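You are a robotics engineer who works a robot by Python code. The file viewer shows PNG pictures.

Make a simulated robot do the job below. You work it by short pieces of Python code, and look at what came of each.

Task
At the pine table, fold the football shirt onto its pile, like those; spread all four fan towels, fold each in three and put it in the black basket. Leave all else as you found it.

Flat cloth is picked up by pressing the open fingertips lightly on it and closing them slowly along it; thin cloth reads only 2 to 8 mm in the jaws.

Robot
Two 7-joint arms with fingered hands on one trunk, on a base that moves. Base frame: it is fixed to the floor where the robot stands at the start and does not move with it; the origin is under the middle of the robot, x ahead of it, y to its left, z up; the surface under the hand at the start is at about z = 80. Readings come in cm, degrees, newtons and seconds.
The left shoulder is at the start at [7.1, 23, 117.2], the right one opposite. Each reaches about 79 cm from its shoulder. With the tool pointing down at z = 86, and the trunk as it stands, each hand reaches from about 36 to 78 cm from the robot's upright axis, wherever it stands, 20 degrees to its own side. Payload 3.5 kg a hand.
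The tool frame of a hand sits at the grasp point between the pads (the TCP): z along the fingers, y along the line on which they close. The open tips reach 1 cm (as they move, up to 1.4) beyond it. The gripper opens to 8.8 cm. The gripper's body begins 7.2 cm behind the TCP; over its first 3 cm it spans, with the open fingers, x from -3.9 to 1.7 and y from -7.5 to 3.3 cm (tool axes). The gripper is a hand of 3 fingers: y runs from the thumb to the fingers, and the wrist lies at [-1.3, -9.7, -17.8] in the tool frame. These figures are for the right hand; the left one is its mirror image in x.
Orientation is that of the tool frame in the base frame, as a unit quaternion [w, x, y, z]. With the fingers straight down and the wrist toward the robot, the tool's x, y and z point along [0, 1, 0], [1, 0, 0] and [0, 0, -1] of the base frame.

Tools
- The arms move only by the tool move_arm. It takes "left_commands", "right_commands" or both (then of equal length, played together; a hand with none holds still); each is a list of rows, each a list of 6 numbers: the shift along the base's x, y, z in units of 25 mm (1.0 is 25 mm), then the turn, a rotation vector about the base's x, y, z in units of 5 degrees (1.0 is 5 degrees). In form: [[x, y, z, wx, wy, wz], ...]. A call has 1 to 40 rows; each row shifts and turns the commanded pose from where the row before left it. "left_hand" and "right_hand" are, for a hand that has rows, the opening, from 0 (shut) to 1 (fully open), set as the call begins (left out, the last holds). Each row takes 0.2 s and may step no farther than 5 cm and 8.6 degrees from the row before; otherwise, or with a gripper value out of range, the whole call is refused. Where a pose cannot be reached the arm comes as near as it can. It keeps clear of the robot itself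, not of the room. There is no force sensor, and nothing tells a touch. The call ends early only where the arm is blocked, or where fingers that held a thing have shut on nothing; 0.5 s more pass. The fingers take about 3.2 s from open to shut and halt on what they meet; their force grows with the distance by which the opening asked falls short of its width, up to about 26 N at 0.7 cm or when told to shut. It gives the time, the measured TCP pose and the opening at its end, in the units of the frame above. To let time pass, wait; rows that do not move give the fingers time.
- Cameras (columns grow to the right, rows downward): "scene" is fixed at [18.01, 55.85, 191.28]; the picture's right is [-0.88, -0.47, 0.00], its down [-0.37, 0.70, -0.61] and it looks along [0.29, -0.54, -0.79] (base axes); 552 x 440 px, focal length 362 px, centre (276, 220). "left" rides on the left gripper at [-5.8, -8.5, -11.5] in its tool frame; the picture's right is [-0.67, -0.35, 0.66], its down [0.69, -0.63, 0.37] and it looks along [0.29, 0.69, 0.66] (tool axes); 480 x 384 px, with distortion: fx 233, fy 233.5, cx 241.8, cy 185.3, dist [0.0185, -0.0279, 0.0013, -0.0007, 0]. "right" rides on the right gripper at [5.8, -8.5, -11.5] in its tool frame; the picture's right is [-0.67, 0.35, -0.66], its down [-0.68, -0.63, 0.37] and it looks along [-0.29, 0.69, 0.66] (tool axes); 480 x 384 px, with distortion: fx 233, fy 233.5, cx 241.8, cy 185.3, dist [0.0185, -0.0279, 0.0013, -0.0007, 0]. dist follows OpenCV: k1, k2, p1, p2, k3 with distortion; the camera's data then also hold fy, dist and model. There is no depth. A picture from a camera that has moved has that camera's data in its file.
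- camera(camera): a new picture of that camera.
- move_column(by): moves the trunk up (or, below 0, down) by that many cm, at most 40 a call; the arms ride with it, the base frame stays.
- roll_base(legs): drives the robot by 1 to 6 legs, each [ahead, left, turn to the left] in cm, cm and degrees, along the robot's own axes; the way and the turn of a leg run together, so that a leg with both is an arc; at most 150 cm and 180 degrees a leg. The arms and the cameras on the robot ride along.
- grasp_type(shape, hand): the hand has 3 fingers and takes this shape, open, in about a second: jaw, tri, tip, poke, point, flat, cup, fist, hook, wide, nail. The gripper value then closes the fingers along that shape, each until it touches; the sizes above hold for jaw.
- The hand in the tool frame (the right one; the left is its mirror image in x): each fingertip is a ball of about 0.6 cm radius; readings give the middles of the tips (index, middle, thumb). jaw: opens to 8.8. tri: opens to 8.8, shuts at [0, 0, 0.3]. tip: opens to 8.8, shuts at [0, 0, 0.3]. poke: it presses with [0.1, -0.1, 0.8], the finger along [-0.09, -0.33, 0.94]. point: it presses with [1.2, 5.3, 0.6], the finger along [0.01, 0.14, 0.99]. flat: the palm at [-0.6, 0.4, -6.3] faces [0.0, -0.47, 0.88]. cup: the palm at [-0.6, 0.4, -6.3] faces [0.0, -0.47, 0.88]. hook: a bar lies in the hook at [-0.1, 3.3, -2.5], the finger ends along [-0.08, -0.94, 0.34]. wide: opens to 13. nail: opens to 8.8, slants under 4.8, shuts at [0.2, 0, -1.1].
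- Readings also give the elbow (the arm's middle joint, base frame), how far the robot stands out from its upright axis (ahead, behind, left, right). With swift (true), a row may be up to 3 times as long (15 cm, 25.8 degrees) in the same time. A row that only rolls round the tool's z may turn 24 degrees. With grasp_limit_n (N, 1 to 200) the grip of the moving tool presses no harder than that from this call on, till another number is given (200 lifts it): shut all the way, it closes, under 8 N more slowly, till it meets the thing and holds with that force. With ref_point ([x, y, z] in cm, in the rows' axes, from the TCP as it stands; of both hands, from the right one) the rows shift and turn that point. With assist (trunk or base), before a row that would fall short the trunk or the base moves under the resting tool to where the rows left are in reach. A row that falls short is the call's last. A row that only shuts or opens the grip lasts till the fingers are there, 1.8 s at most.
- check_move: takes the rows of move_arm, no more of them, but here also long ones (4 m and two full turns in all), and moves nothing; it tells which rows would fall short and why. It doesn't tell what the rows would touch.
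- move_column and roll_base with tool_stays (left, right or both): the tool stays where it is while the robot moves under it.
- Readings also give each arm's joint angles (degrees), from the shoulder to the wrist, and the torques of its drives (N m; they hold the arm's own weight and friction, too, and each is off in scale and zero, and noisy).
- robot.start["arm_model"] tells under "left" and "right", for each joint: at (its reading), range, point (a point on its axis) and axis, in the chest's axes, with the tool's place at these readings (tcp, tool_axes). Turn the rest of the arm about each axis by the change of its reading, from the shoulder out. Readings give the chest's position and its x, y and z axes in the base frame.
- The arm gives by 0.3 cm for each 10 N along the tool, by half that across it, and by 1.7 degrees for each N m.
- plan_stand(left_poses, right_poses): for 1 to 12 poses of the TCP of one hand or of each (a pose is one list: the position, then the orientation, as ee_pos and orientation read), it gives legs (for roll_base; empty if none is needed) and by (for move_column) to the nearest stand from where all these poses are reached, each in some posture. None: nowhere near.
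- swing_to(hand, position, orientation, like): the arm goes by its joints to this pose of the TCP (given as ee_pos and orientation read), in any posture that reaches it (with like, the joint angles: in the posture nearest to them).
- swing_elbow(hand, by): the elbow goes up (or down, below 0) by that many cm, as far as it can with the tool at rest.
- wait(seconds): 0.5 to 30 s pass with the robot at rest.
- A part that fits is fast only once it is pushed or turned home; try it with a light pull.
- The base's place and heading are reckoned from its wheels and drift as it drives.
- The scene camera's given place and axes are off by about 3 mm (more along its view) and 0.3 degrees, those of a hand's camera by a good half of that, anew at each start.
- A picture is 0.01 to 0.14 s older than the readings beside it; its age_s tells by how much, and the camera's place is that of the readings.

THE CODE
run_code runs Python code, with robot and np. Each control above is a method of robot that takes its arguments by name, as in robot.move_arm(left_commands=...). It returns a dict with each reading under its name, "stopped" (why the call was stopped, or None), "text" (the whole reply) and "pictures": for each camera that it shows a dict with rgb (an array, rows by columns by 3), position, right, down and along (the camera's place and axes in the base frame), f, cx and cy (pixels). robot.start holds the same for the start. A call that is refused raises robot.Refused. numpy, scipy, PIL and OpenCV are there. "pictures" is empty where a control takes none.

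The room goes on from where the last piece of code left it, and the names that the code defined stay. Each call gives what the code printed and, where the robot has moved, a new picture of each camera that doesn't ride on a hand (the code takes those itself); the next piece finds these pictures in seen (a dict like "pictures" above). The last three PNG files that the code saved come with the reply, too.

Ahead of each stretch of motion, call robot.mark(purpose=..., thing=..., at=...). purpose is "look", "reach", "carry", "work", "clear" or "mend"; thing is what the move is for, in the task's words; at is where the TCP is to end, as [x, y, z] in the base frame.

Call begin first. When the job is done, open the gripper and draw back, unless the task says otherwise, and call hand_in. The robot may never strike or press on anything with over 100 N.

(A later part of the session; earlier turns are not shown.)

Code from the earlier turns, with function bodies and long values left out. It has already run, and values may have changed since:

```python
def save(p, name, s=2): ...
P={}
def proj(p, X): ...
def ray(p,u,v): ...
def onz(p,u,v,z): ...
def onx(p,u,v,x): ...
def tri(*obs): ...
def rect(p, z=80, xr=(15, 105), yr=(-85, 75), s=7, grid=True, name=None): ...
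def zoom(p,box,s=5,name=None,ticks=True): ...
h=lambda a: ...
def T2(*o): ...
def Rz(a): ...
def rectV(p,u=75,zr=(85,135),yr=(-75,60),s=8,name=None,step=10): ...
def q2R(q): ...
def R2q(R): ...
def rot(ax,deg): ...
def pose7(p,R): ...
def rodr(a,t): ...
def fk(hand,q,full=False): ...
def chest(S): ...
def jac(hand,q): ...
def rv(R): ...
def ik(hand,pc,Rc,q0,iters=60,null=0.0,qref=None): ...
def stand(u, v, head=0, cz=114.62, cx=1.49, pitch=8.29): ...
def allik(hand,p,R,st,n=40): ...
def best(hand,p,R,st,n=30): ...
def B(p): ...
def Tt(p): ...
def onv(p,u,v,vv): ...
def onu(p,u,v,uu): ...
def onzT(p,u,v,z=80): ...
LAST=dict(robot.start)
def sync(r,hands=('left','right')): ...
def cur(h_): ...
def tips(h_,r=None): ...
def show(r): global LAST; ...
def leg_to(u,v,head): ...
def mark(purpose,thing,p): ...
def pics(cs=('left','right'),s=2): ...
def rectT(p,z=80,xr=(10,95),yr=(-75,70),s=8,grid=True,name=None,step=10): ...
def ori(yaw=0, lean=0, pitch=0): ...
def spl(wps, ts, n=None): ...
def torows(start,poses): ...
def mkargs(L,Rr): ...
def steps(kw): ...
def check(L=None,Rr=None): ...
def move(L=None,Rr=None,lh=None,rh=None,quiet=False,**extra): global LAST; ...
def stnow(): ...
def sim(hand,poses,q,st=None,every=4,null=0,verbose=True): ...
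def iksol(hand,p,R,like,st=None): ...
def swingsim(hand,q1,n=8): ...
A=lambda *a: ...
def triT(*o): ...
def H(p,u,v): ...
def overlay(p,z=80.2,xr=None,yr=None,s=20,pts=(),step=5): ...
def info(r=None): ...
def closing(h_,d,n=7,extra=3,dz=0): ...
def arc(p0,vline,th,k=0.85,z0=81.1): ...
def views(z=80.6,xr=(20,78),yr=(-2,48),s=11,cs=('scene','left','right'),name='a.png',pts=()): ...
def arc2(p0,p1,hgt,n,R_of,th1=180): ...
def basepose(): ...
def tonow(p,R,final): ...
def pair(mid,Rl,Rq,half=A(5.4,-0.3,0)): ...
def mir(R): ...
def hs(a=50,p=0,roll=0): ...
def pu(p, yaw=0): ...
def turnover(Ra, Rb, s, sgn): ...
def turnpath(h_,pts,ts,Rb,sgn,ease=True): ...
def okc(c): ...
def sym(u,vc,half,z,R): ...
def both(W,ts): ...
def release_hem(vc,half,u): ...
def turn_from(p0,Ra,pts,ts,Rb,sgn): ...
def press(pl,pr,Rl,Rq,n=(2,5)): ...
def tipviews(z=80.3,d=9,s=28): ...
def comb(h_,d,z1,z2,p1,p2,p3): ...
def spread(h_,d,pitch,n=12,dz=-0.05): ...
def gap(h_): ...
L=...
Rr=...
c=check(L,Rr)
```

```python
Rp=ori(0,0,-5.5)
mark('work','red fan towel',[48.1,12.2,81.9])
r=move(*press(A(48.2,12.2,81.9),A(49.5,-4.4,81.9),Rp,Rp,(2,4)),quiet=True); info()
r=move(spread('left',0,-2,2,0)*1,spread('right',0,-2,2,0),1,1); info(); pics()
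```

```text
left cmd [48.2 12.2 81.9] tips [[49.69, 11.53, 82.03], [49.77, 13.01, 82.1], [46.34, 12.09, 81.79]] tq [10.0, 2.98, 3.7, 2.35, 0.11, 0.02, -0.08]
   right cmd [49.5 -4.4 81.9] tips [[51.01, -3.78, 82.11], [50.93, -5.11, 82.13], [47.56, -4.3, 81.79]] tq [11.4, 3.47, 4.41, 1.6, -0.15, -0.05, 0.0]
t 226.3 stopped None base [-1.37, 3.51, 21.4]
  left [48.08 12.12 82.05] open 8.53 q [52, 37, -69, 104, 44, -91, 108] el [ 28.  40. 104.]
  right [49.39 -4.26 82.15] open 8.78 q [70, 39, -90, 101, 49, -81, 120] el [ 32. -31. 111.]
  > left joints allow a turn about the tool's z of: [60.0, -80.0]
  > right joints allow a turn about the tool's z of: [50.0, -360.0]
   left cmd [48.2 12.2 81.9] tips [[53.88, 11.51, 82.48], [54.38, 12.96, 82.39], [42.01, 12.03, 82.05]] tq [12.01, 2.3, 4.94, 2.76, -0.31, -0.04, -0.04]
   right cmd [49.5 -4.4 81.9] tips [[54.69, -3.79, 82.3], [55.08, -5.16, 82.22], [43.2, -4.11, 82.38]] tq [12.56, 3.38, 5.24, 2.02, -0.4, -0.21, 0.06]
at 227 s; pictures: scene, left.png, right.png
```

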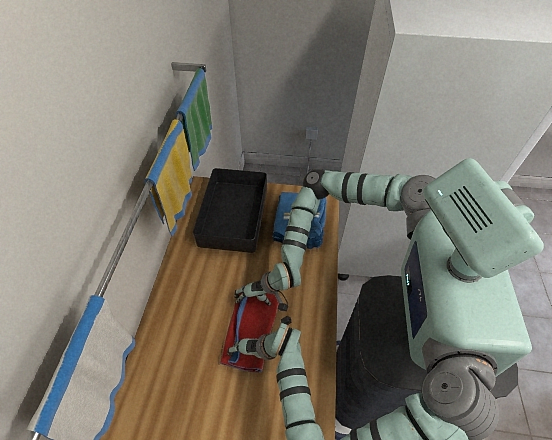

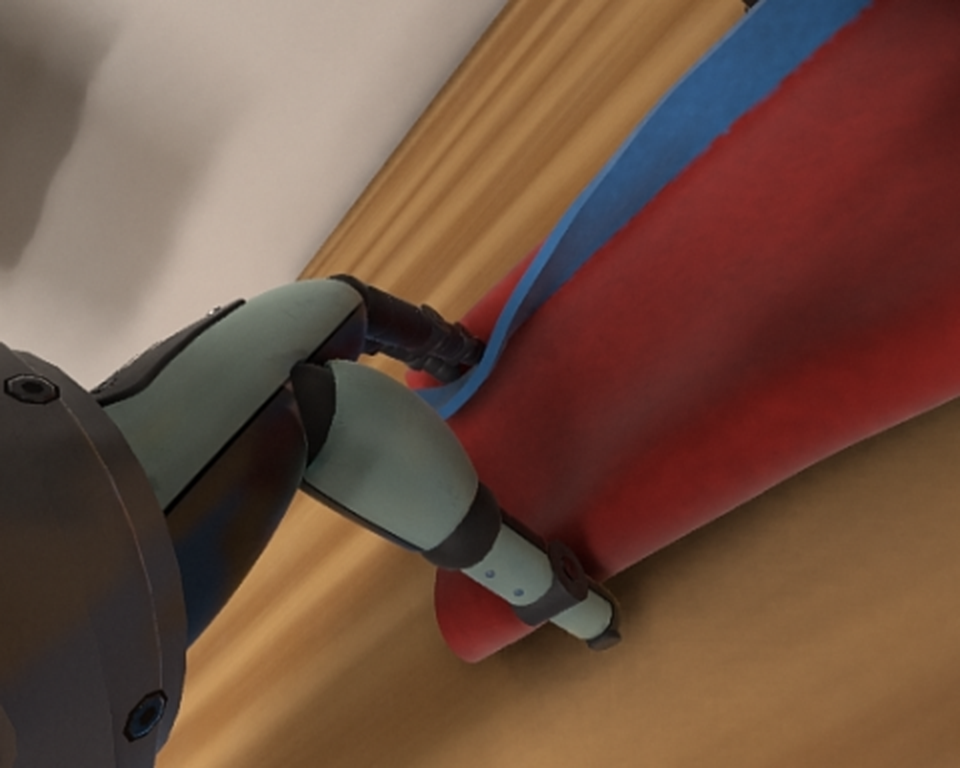

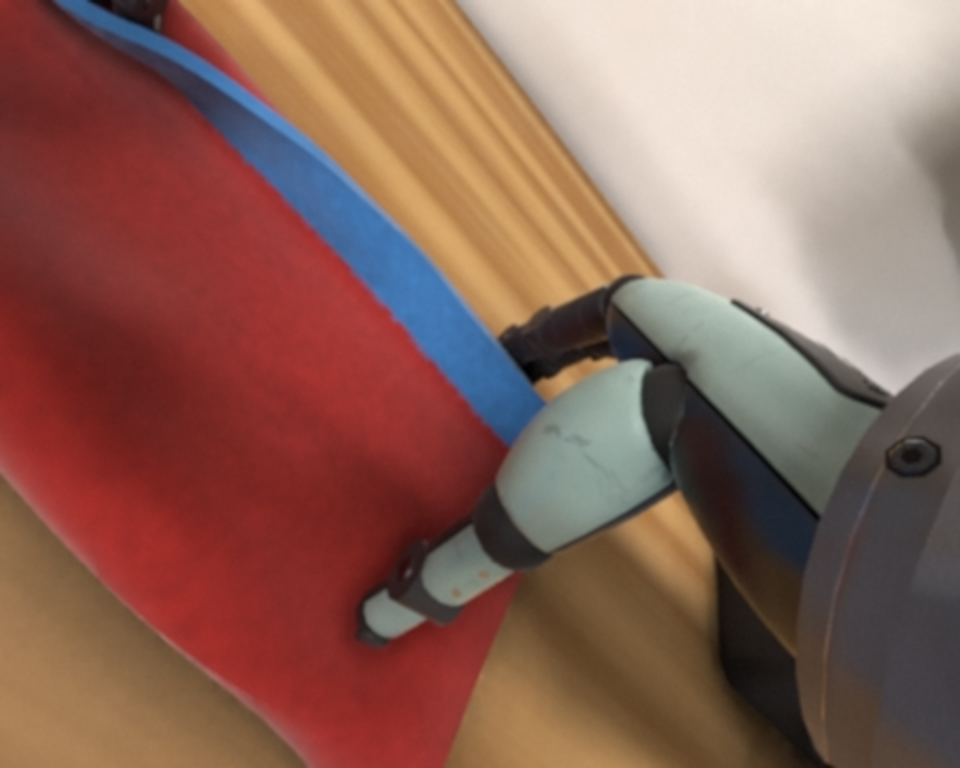

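```python
pics(); P['scene']=robot.camera(camera='scene')['pictures']['scene']
views(z=81.4,xr=(34,62),yr=(-12,20),s=17)
```

```text
at 227 s; pictures: left.png, right.png, a.png
```

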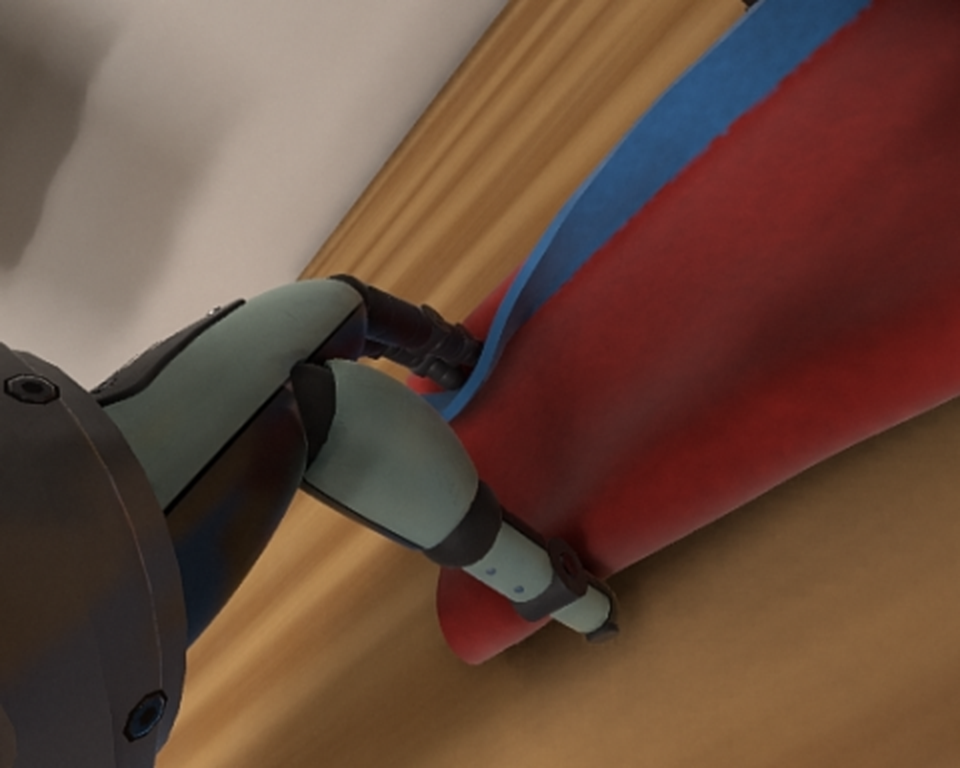

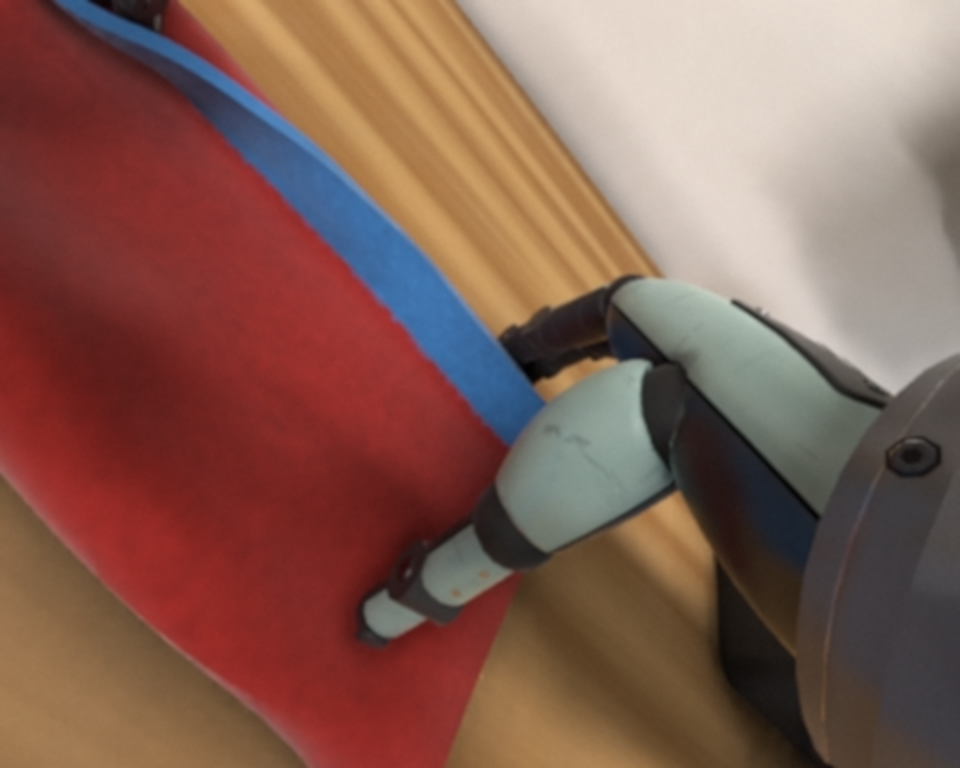

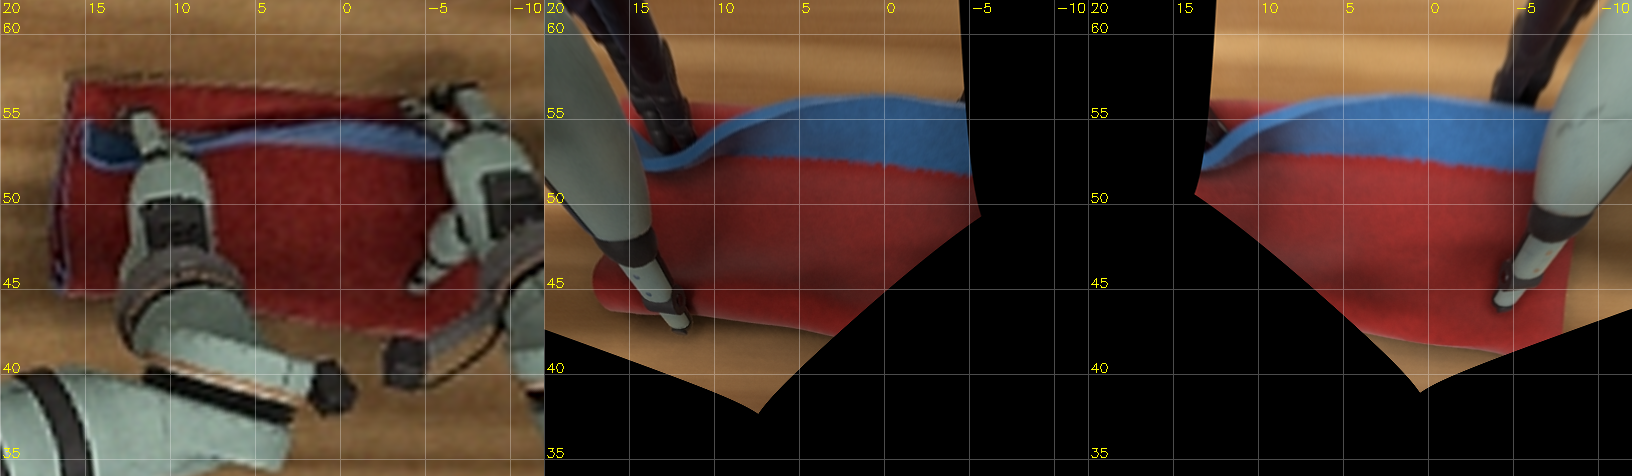

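```python
L=spl([cur('left'),(A(49.8,12.3,82.6),ori(0,0,0)),(A(51.8,12.8,85),ori(0))],[0,3,6]); Rr=spl([cur('right'),(A(50.2,-4.5,83),ori(0)),(A(51.5,-5,85),ori(0))],[0,3,6])
mark('clear','red fan towel',L[-1][0])
r=move(L,Rr,quiet=True)
mark('reach','red fan towel',[53.3,13.2,85])
r=move(spl([cur('left'),(A(53.3,13.2,85),ori(0))],[0,6]),spl([cur('right'),(A(52.4,-5.5,85),ori(0))],[0,6]),0.52,0.52)
pics(); P['scene']=robot.camera(camera='scene')['pictures']['scene']
views(z=81.2,xr=(36,62),yr=(-12,20),s=17,pts=list(tips('left'))+list(tips('right')))
```

```text
t 230.8 stopped None base [-1.37, 3.51, 21.4]
  left [53.21 13.08 85.19] open 4.46 q [58, 38, -65, 97, 52, -87, 99] el [ 30.  39. 106.]
  right [52.32 -5.31 85.19] open 4.43 q [75, 42, -88, 98, 56, -76, 113] el [ 33. -32. 114.]
  > left joints allow a turn about the tool's z of: [140.0, -90.0]
  > right joints allow a turn about the tool's z of: [50.0, -50.0]
at 231 s; pictures: scene, left.png, right.png, a.png
```

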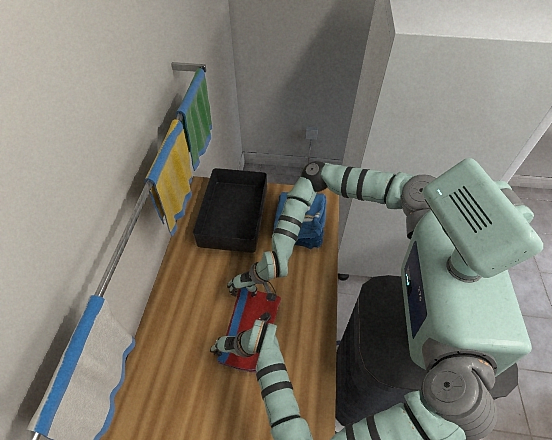

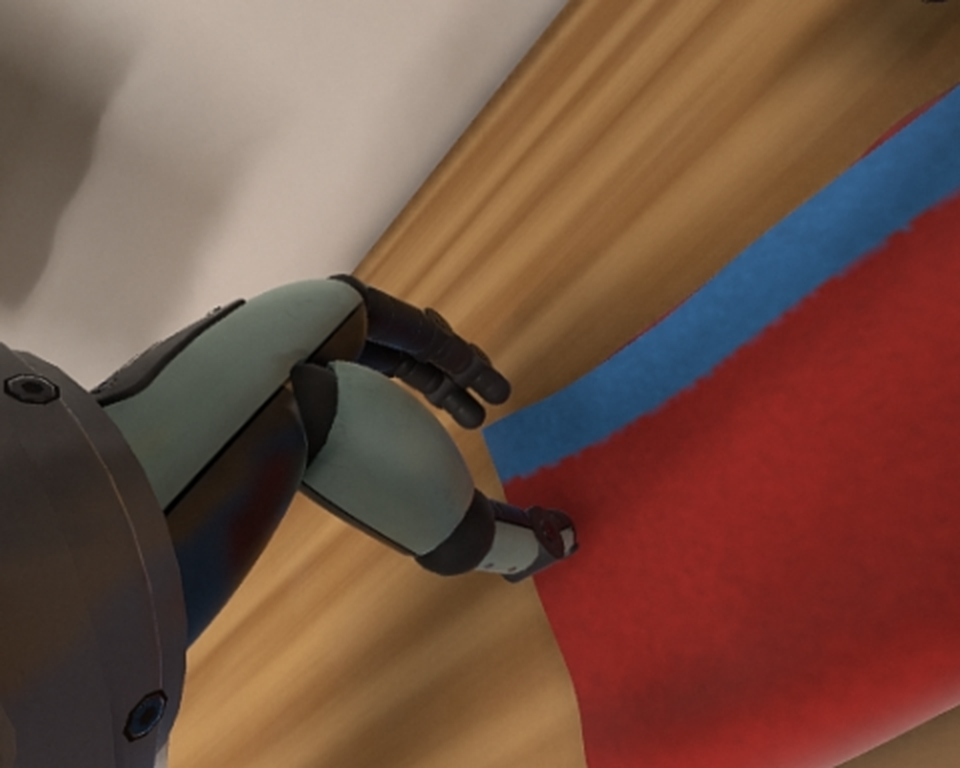

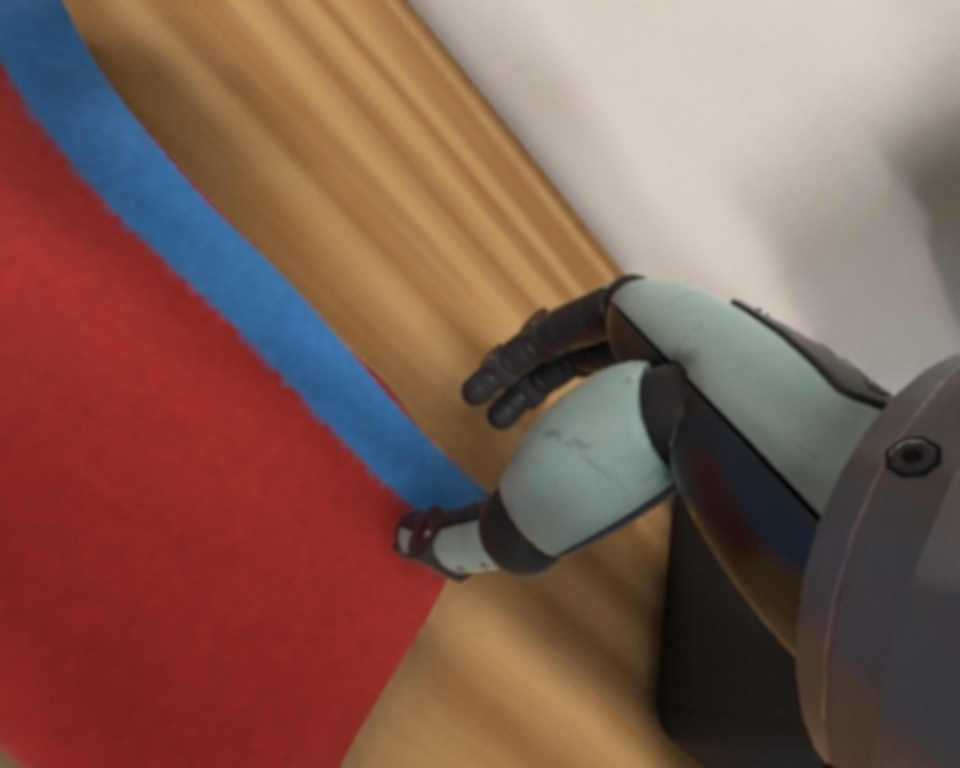

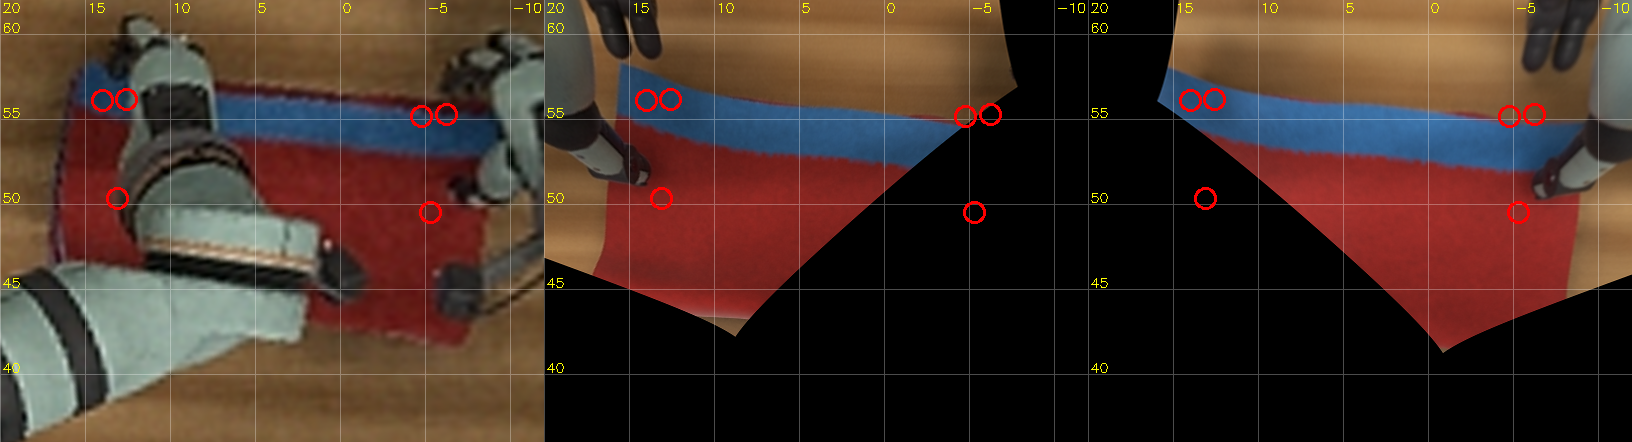

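```python
pics()
P['scene']=robot.camera(camera='scene')['pictures']['scene']
save(P['scene'],'scene.png',2)
print(info())
```

```text
   left cmd [53.3 13.2 85. ] tips [[56.16, 12.54, 84.92], [56.11, 13.95, 84.9], [50.31, 13.11, 84.93]] tq [13.2, 3.6, 5.42, 2.91, -0.27, -0.05, 0.06]
   right cmd [52.4 -5.5 85. ] tips [[55.13, -4.81, 84.94], [55.28, -6.25, 84.92], [49.48, -5.29, 84.87]] tq [13.41, 3.95, 5.52, 1.39, -0.34, -0.1, 0.07]
None
at 231 s; pictures: left.png, right.png, scene.png
```

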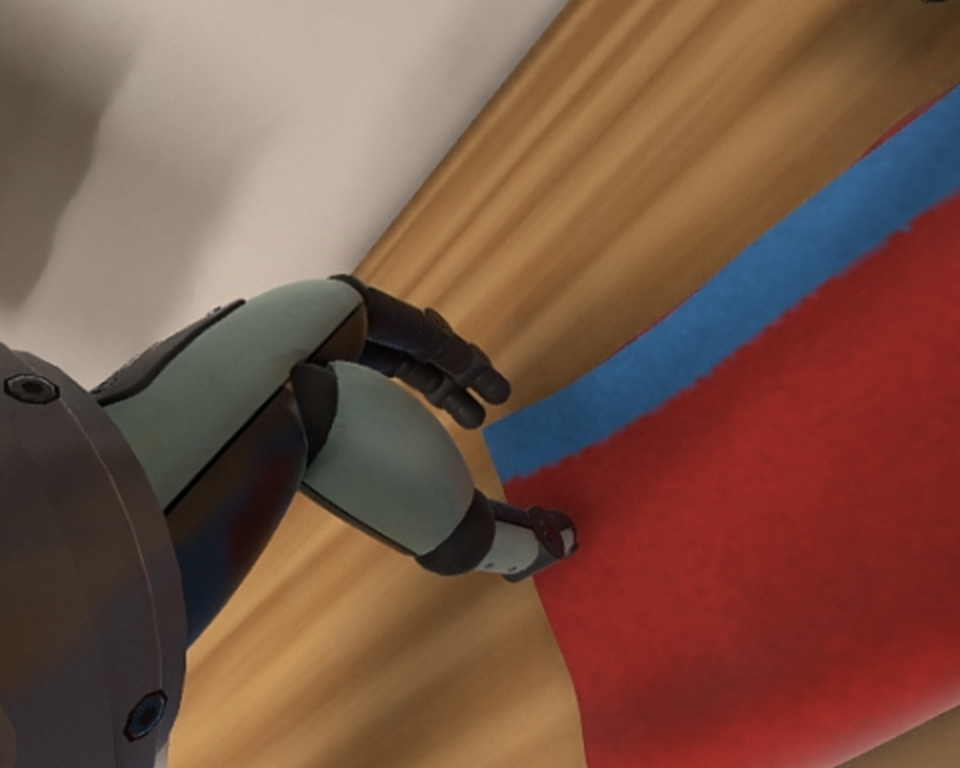

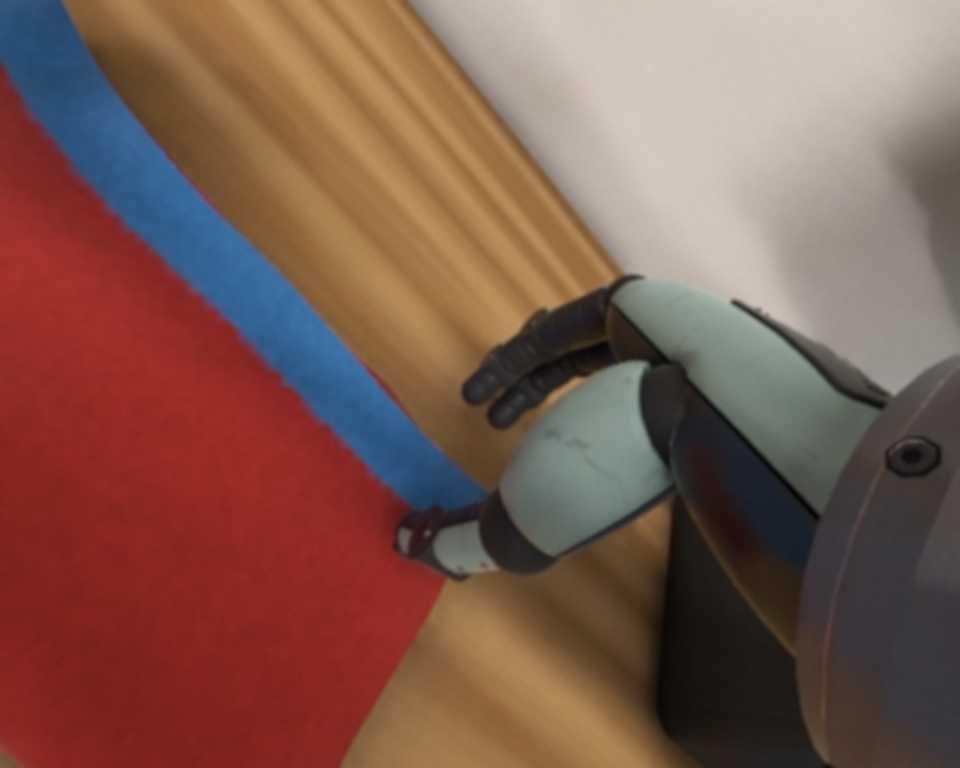

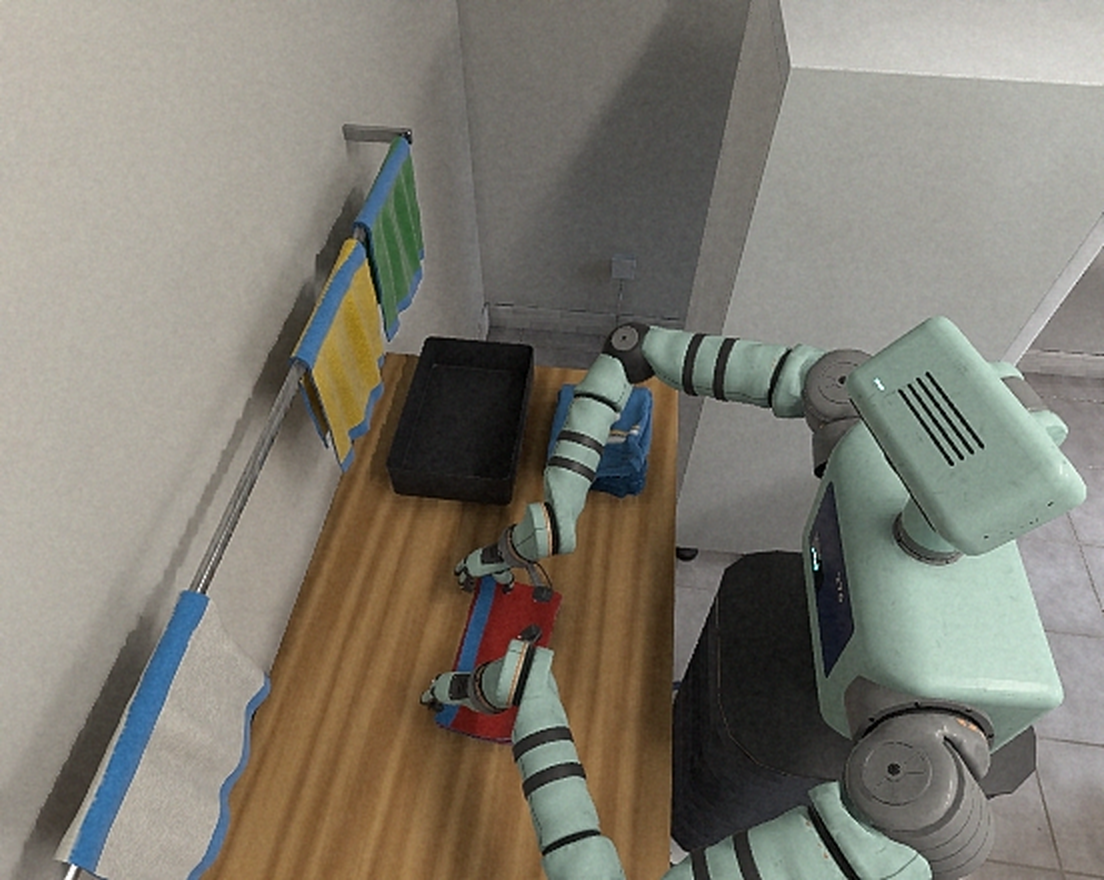

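```python
views(z=81.2,xr=(36,66),yr=(-14,22),s=16,pts=list(tips('left'))+list(tips('right')))
rectT(P['scene'],z=87.5,xr=(20,90),yr=(-65,-15),s=14,name='b.png',step=5)
print(basepose(), LAST['text'])
```

```text
(np.float64(0.008459144701148495), np.float64(3.767881160927309), np.float64(-0.05000000000000071)) time_s: 230.8
left_ee_pos: [44.74, 31.63, 85.19]
left_orientation: [0.0, 0.564, 0.826, 0.003]
left_opening: 4.46
left_shape: jaw
left_fingertips: [[-0.53, 2.95, 0.28], [0.88, 2.9, 0.31], [0.03, -2.9, 0.25]]
left_joint angles: [57.6, 37.7, -65.3, 96.7, 52.4, -87.0, 99.0]
left_joint torques: [13.2, 3.6, 5.42, 2.91, -0.27, -0.05, 0.06]
left_elbow: [13.2, 47.6, 106.4]
right_ee_pos: [50.64, 14.19, 85.19]
right_orientation: [-0.002, 0.564, 0.826, 0.003]
right_opening: 4.43
right_shape: jaw
right_fingertips: [[0.5, 2.81, 0.26], [-0.94, 2.96, 0.27], [0.01, -2.84, 0.31]]
right_joint angles: [74.6, 41.7, -88.4, 98.5, 56.1, -75.9, 112.7]
right_joint torques: [13.41, 3.95, 5.52, 1.39, -0.34, -0.1, 0.07]
right_elbow: [41.9, -17.4, 114.0]
left joints allow a turn about the tool's z of: [140.0, -90.0]
right joints allow a turn about the tool's z of: [50.0, -50.0]
trunk travel left (down, up): [-27.3, 18.2]
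robot x, y, heading: [-1.37, 3.51, 21.4]
stands out: [59.0, 26.0, 42.0, 42.0]
chest position: [-1.37, 3.61, 119.69]
chest axes: [[0.9285, 0.3597, -0.0922], [-0.3613, 0.9325, -0.0001], [0.086, 0.0334, 0.9957]]
at 231 s; pictures: a.png, b.png
```

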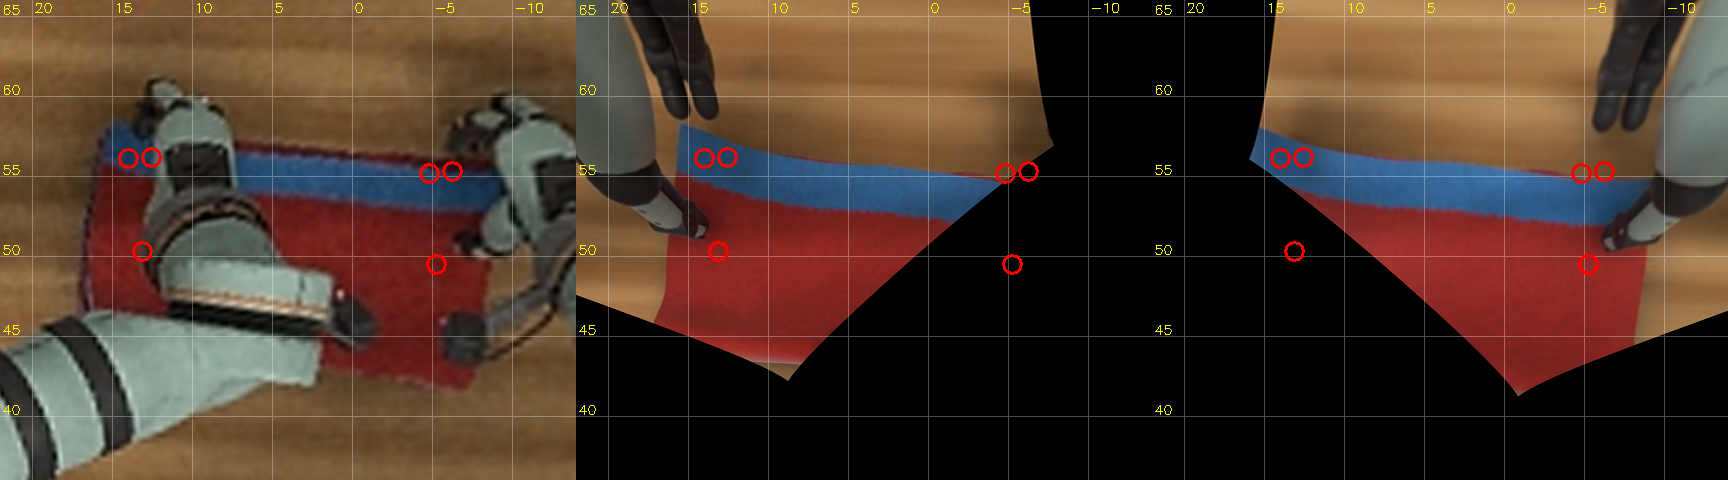

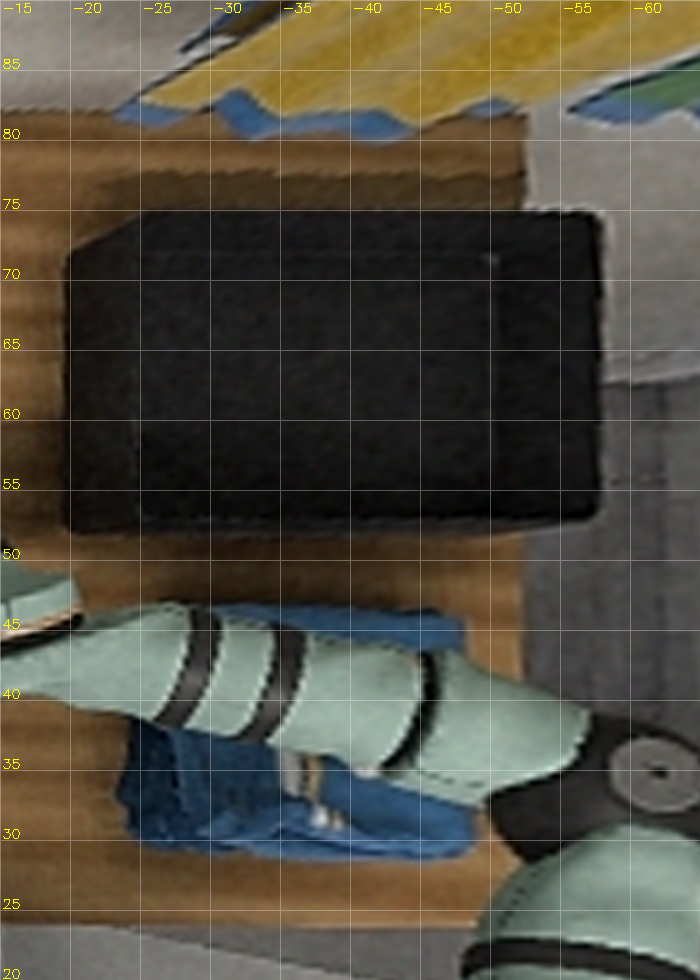

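```python
Rl=ori(0,0,6); Rq=ori(0,0,6)
pl=A(54.0,13.2,81.4); pr=A(52.5,-5.6,81.4)
L,Rr=press(pl,pr,Rl,Rq,n=(3,6))
c=check(L,Rr)
if okc(c):
    mark('reach','red fan towel',pl)
    move(L,Rr,quiet=True); info()
    mark('work','red fan towel',pl)
    move(closing('left',-1.5,8,3),closing('right',-1.5,8,3),lh=0,rh=0); info(); print(gap('left'),gap('right'))
    pics()
```

```text
{'left_commands': (np.float64(1.2), np.float64(2.0), 6), 'right_commands': (np.float64(1.1), np.float64(2.0), 6)} every row is in reach
   left cmd [54.  13.2 81.4] tips [[56.69, 12.66, 81.07], [56.8, 13.97, 81.1], [51.04, 13.14, 81.74]] tq [11.3, 2.79, 4.52, 1.93, 0.01, 0.05, -0.03]
   right cmd [52.5 -5.6 81.4] tips [[55.21, -4.91, 81.11], [55.36, -6.35, 81.08], [49.48, -5.46, 81.64]] tq [12.88, 3.35, 4.85, 1.32, -0.26, -0.05, 0.05]
t 234.8 stopped None base [-1.37, 3.51, 21.4]
  left [52.36 13.02 81.67] open 0.79 q [57, 36, -67, 90, 56, -83, 95] el [ 30.  38. 106.]
  right [50.91 -5.46 81.7 ] open 0.47 q [72, 40, -89, 94, 59, -73, 108] el [ 32. -31. 112.]
  > left joints allow a turn about the tool's z of: [120.0, -70.0]
  > right joints allow a turn about the tool's z of: [100.0, -40.0]
   left cmd [52.5 13.2 81.4] tips [[52.82, 12.72, 81.38], [52.77, 14.06, 81.31], [50.75, 13.03, 81.67]] tq [11.25, 3.43, 4.18, 1.64, -0.19, -0.12, -0.11]
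   right cmd [51.  -5.6 81.4] tips [[51.33, -4.82, 81.36], [51.28, -6.21, 81.29], [49.33, -5.52, 81.57]] tq [11.6, 4.02, 3.96, 0.89, -0.06, -0.27, -0.04]
2.06 1.99
at 235 s; pictures: scene, left.png, right.png
```

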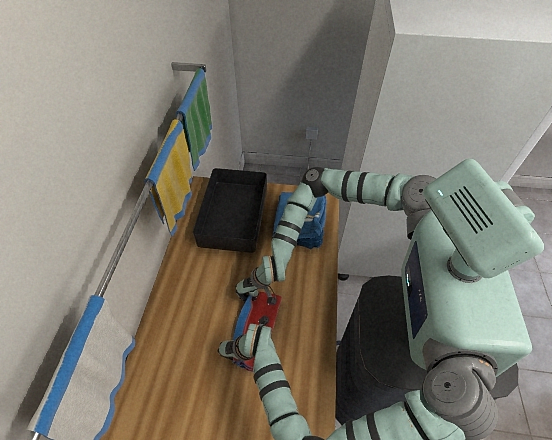

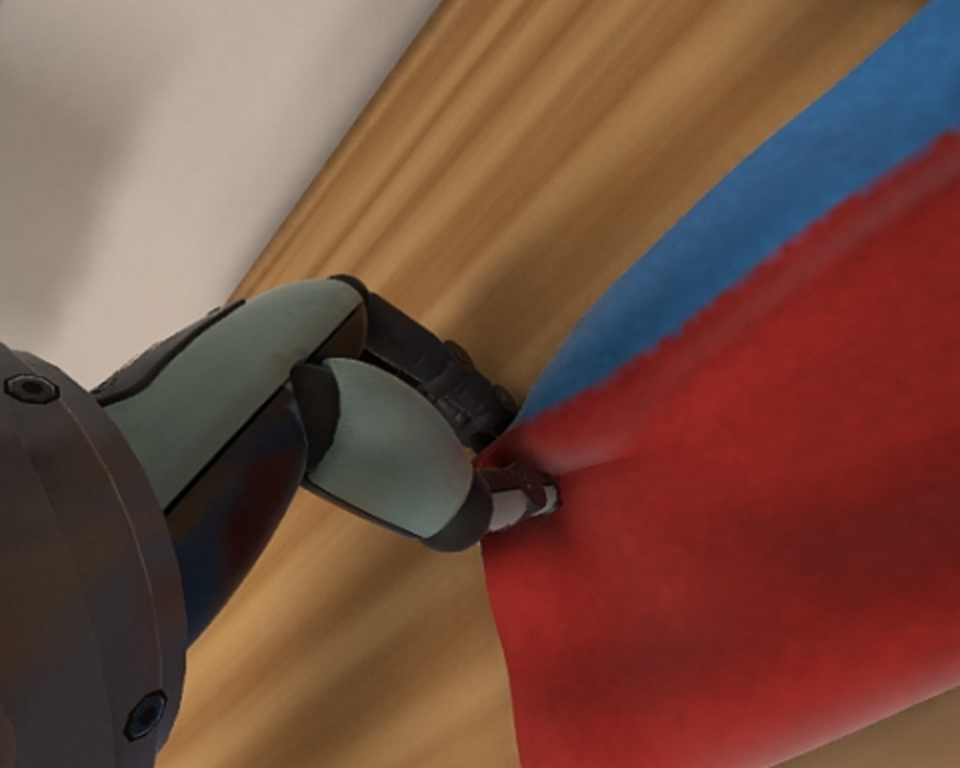

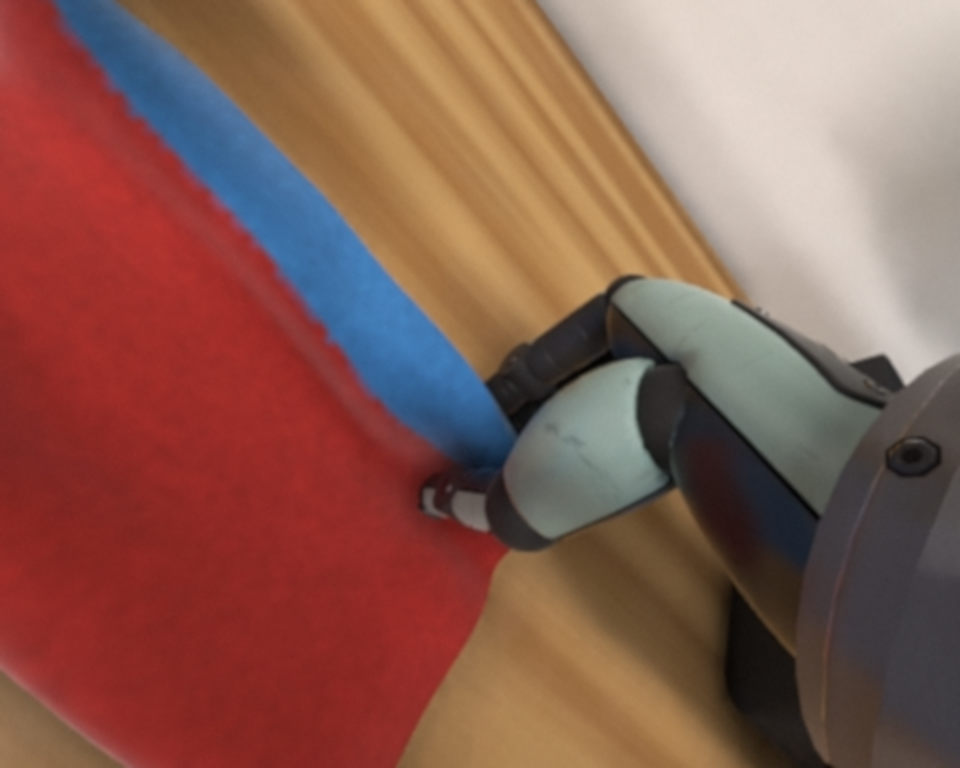

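```python
print(stnow())
cp,cR=stnow(); 
CZ=cp[2]; CX=cp[0]-basepose()[0]; CPITCH=np.degrees(np.arcsin(cR[0,2])); print(CZ,CX,CPITCH)
qL=np.array(LAST['left_joint angles']); qR=np.array(LAST['right_joint angles'])
vb=-40
def laypath(vb,half,z0=0):
    W=[sym(57,vb,half,101,ori(0,0,-15)),sym(56.5,vb,half,91.5+z0,ori(0,0,-15)),sym(62,vb,half,86.5+z0,ori(0,0,-18)),sym(66,vb,half,82.5+z0,ori(0,0,-20))]
    return W
for stn in [(1,-20,-10),(0,-22,-12),(1,-24,-10),(0,-20,-15),(2,-22,-5)]:
    st=stand(*stn,CZ,CX,CPITCH); print(stn)
    W=laypath(vb,9.4)
    sim('left',[w[0] for w in W],qL,st,every=1); sim('right',[w[1] for w in W],qR,st,every=1)
```

```text
(array([-4.97089493e-02,  3.86594478e+00,  1.19650000e+02]), array([[ 9.95727733e-01,  4.72983267e-03,  9.17188971e-02],
       [-4.75625536e-03,  1.00003578e+00, -3.65951940e-04],
       [-9.17000000e-02, -1.00000000e-04,  9.95800000e-01]]))
119.65 -0.05816809403460447 5.262501705963248
(1, -20, -10)
  left 0 p[57.0, -30.6, 101.0] e0.0 m45(j2) q[75, 22, -61, 90, 59, -116, 120] el[40, -1, 112] wr[43, -29, 116]
  left 1 p[56.5, -30.6, 91.5] e0.0 m42(j2) q[69, 19, -69, 85, 46, -104, 121] el[38, -1, 108] wr[43, -29, 106]
  left 2 p[62.0, -30.6, 86.5] e0.0 m38(j2) q[70, 15, -76, 66, 35, -84, 116] el[38, -3, 108] wr[47, -29, 100]
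  left 3 p[66.0, -30.6, 82.5] e0.0 m30(j2) q[71, 7, -80, 43, 28, -65, 113] el[36, -7, 107] wr[51, -29, 96]
  right 0 p[57.0, -49.4, 101.0] e0.0 m42(j4) q[82, 65, -82, 102, 56, -54, 85] el[21, -68, 122] wr[43, -51, 116]
  right 1 p[56.5, -49.4, 91.5] e0.0 m46(j4) q[71, 59, -83, 98, 39, -49, 92] el[22, -67, 117] wr[43, -51, 106]
  right 2 p[62.0, -49.4, 86.5] e0.0 m64(j3) q[68, 47, -83, 77, 29, -38, 89] el[24, -63, 112] wr[47, -51, 100]
  right 3 p[66.0, -49.4, 82.5] e0.0 m53(j4) q[67, 36, -83, 55, 22, -25, 87] el[27, -59, 109] wr[51, -51, 96]
(0, -22, -12)
  left 0 p[57.0, -30.6, 101.0] e0.0 m48(j6) q[73, 28, -60, 95, 60, -116, 120] el[39, -1, 112] wr[43, -29, 116]
  left 1 p[56.5, -30.6, 91.5] e0.0 m48(j2) q[67, 25, -68, 89, 46, -104, 121] el[38, -1, 108] wr[43, -29, 106]
  left 2 p[62.0, -30.6, 86.5] e0.0 m44(j2) q[68, 21, -74, 71, 35, -84, 116] el[38, -3, 108] wr[47, -29, 100]
  left 3 p[66.0, -30.6, 82.5] e0.0 m37(j2) q[69, 14, -79, 50, 28, -67, 113] el[37, -7, 107] wr[51, -29, 96]
  right 0 p[57.0, -49.4, 101.0] e0.0 m46(j4) q[84, 58, -82, 98, 57, -55, 85] el[21, -68, 122] wr[43, -51, 116]
  right 1 p[56.5, -49.4, 91.5] e0.0 m51(j4) q[73, 53, -83, 93, 40, -50, 90] el[22, -68, 116] wr[43, -51, 106]
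  right 2 p[62.0, -49.4, 86.5] e0.0 m64(j2) q[70, 41, -83, 72, 31, -38, 87] el[24, -63, 112] wr[47, -51, 100]
  right 3 p[66.0, -49.4, 82.5] e0.0 m45(j4) q[69, 28, -84, 47, 25, -23, 83] el[26, -58, 109] wr[51, -51, 96]
(1, -24, -10)
  left 0 p[57.0, -30.6, 101.0] e0.0 m46(j4) q[73, 29, -60, 98, 60, -116, 121] el[40, -1, 112] wr[43, -29, 116]
  left 1 p[56.5, -30.6, 91.5] e0.0 m49(j2) q[66, 26, -68, 93, 46, -105, 121] el[38, -1, 108] wr[43, -29, 106]
  left 2 p[62.0, -30.6, 86.5] e0.0 m45(j2) q[67, 22, -74, 75, 35, -85, 116] el[38, -3, 107] wr[47, -29, 100]
  left 3 p[66.0, -30.6, 82.5] e0.0 m39(j2) q[68, 16, -78, 56, 27, -69, 114] el[37, -6, 107] wr[51, -29, 96]
  right 0 p[57.0, -49.4, 101.0] e0.0 m40(j4) q[83, 60, -82, 104, 55, -60, 91] el[23, -70, 122] wr[43, -51, 116]
  right 1 p[56.5, -49.4, 91.5] e0.0 m45(j4) q[73, 55, -84, 99, 39, -56, 97] el[23, -70, 116] wr[43, -51, 106]
  right 2 p[62.0, -49.4, 86.5] e0.0 m63(j3) q[69, 43, -84, 78, 29, -44, 94] el[26, -66, 112] wr[47, -51, 100]
  right 3 p[66.0, -49.4, 82.5] e0.0 m55(j4) q[68, 32, -84, 57, 21, -31, 92] el[27, -61, 109] wr[51, -51, 96]
(0, -20, -15)
  left 0 p[57.0, -30.6, 101.0] e0.0 m46(j6) q[73, 28, -60, 94, 61, -118, 123] el[41, -1, 112] wr[43, -29, 116]
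  left 1 p[56.5, -30.6, 91.5] e0.0 m48(j7) q[67, 26, -68, 89, 48, -106, 124] el[39, -1, 108] wr[43, -29, 106]
  left 2 p[62.0, -30.6, 86.5] e0.0 m45(j2) q[68, 22, -74, 71, 36, -86, 118] el[39, -3, 108] wr[47, -29, 100]
  left 3 p[66.0, -30.6, 82.5] e0.0 m38(j2) q[69, 15, -78, 50, 29, -69, 115] el[37, -6, 107] wr[51, -29, 96]
  right 0 p[57.0, -49.4, 101.0] e0.0 m50(j4) q[85, 56, -82, 94, 58, -51, 79] el[20, -67, 122] wr[43, -51, 116]
  right 1 p[56.5, -49.4, 91.5] e0.0 m55(j4) q[74, 50, -83, 89, 42, -46, 85] el[20, -66, 116] wr[43, -51, 106]
  right 2 p[62.0, -49.4, 86.5] e0.0 m60(j2) q[71, 37, -83, 66, 34, -33, 80] el[23, -61, 112] wr[47, -51, 100]
  right 3 p[66.0, -49.4, 82.5] e0.0 m36(j4) q[72, 23, -88, 38, 33, -16, 73] el[25, -54, 109] wr[51, -51, 96]
(2, -22, -5)
  left 0 p[57.0, -30.6, 101.0] e0.0 m42(j2) q[76, 19, -62, 91, 58, -114, 118] el[39, -1, 112] wr[43, -29, 116]
  left 1 p[56.5, -30.6, 91.5] e0.0 m40(j2) q[70, 17, -70, 86, 45, -102, 119] el[37, -1, 108] wr[43, -29, 106]
  left 2 p[62.0, -30.6, 86.5] e0.0 m35(j2) q[71, 12, -77, 66, 34, -82, 114] el[37, -4, 108] wr[47, -29, 100]
  left 3 p[66.0, -30.6, 82.5] e0.0 m27(j2) q[72, 4, -81, 43, 27, -63, 111] el[35, -8, 107] wr[51, -29, 96]
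  right 0 p[57.0, -49.4, 101.0] e0.0 m33(j4) q[81, 72, -82, 111, 53, -59, 93] el[23, -70, 123] wr[43, -51, 116]
  right 1 p[56.5, -49.4, 91.5] e0.0 m38(j4) q[69, 66, -84, 106, 36, -55, 101] el[24, -70, 118] wr[43, -51, 106]
  right 2 p[62.0, -49.4, 86.5] e0.0 m57(j4) q[66, 54, -83, 87, 25, -45, 100] el[27, -66, 113] wr[47, -51, 100]
  right 3 p[66.0, -49.4, 82.5] e0.0 m64(j3) q[64, 44, -83, 69, 17, -35, 99] el[29, -62, 110] wr[51, -51, 96]
at 235 s; pictures: none, as the robot has not moved
```

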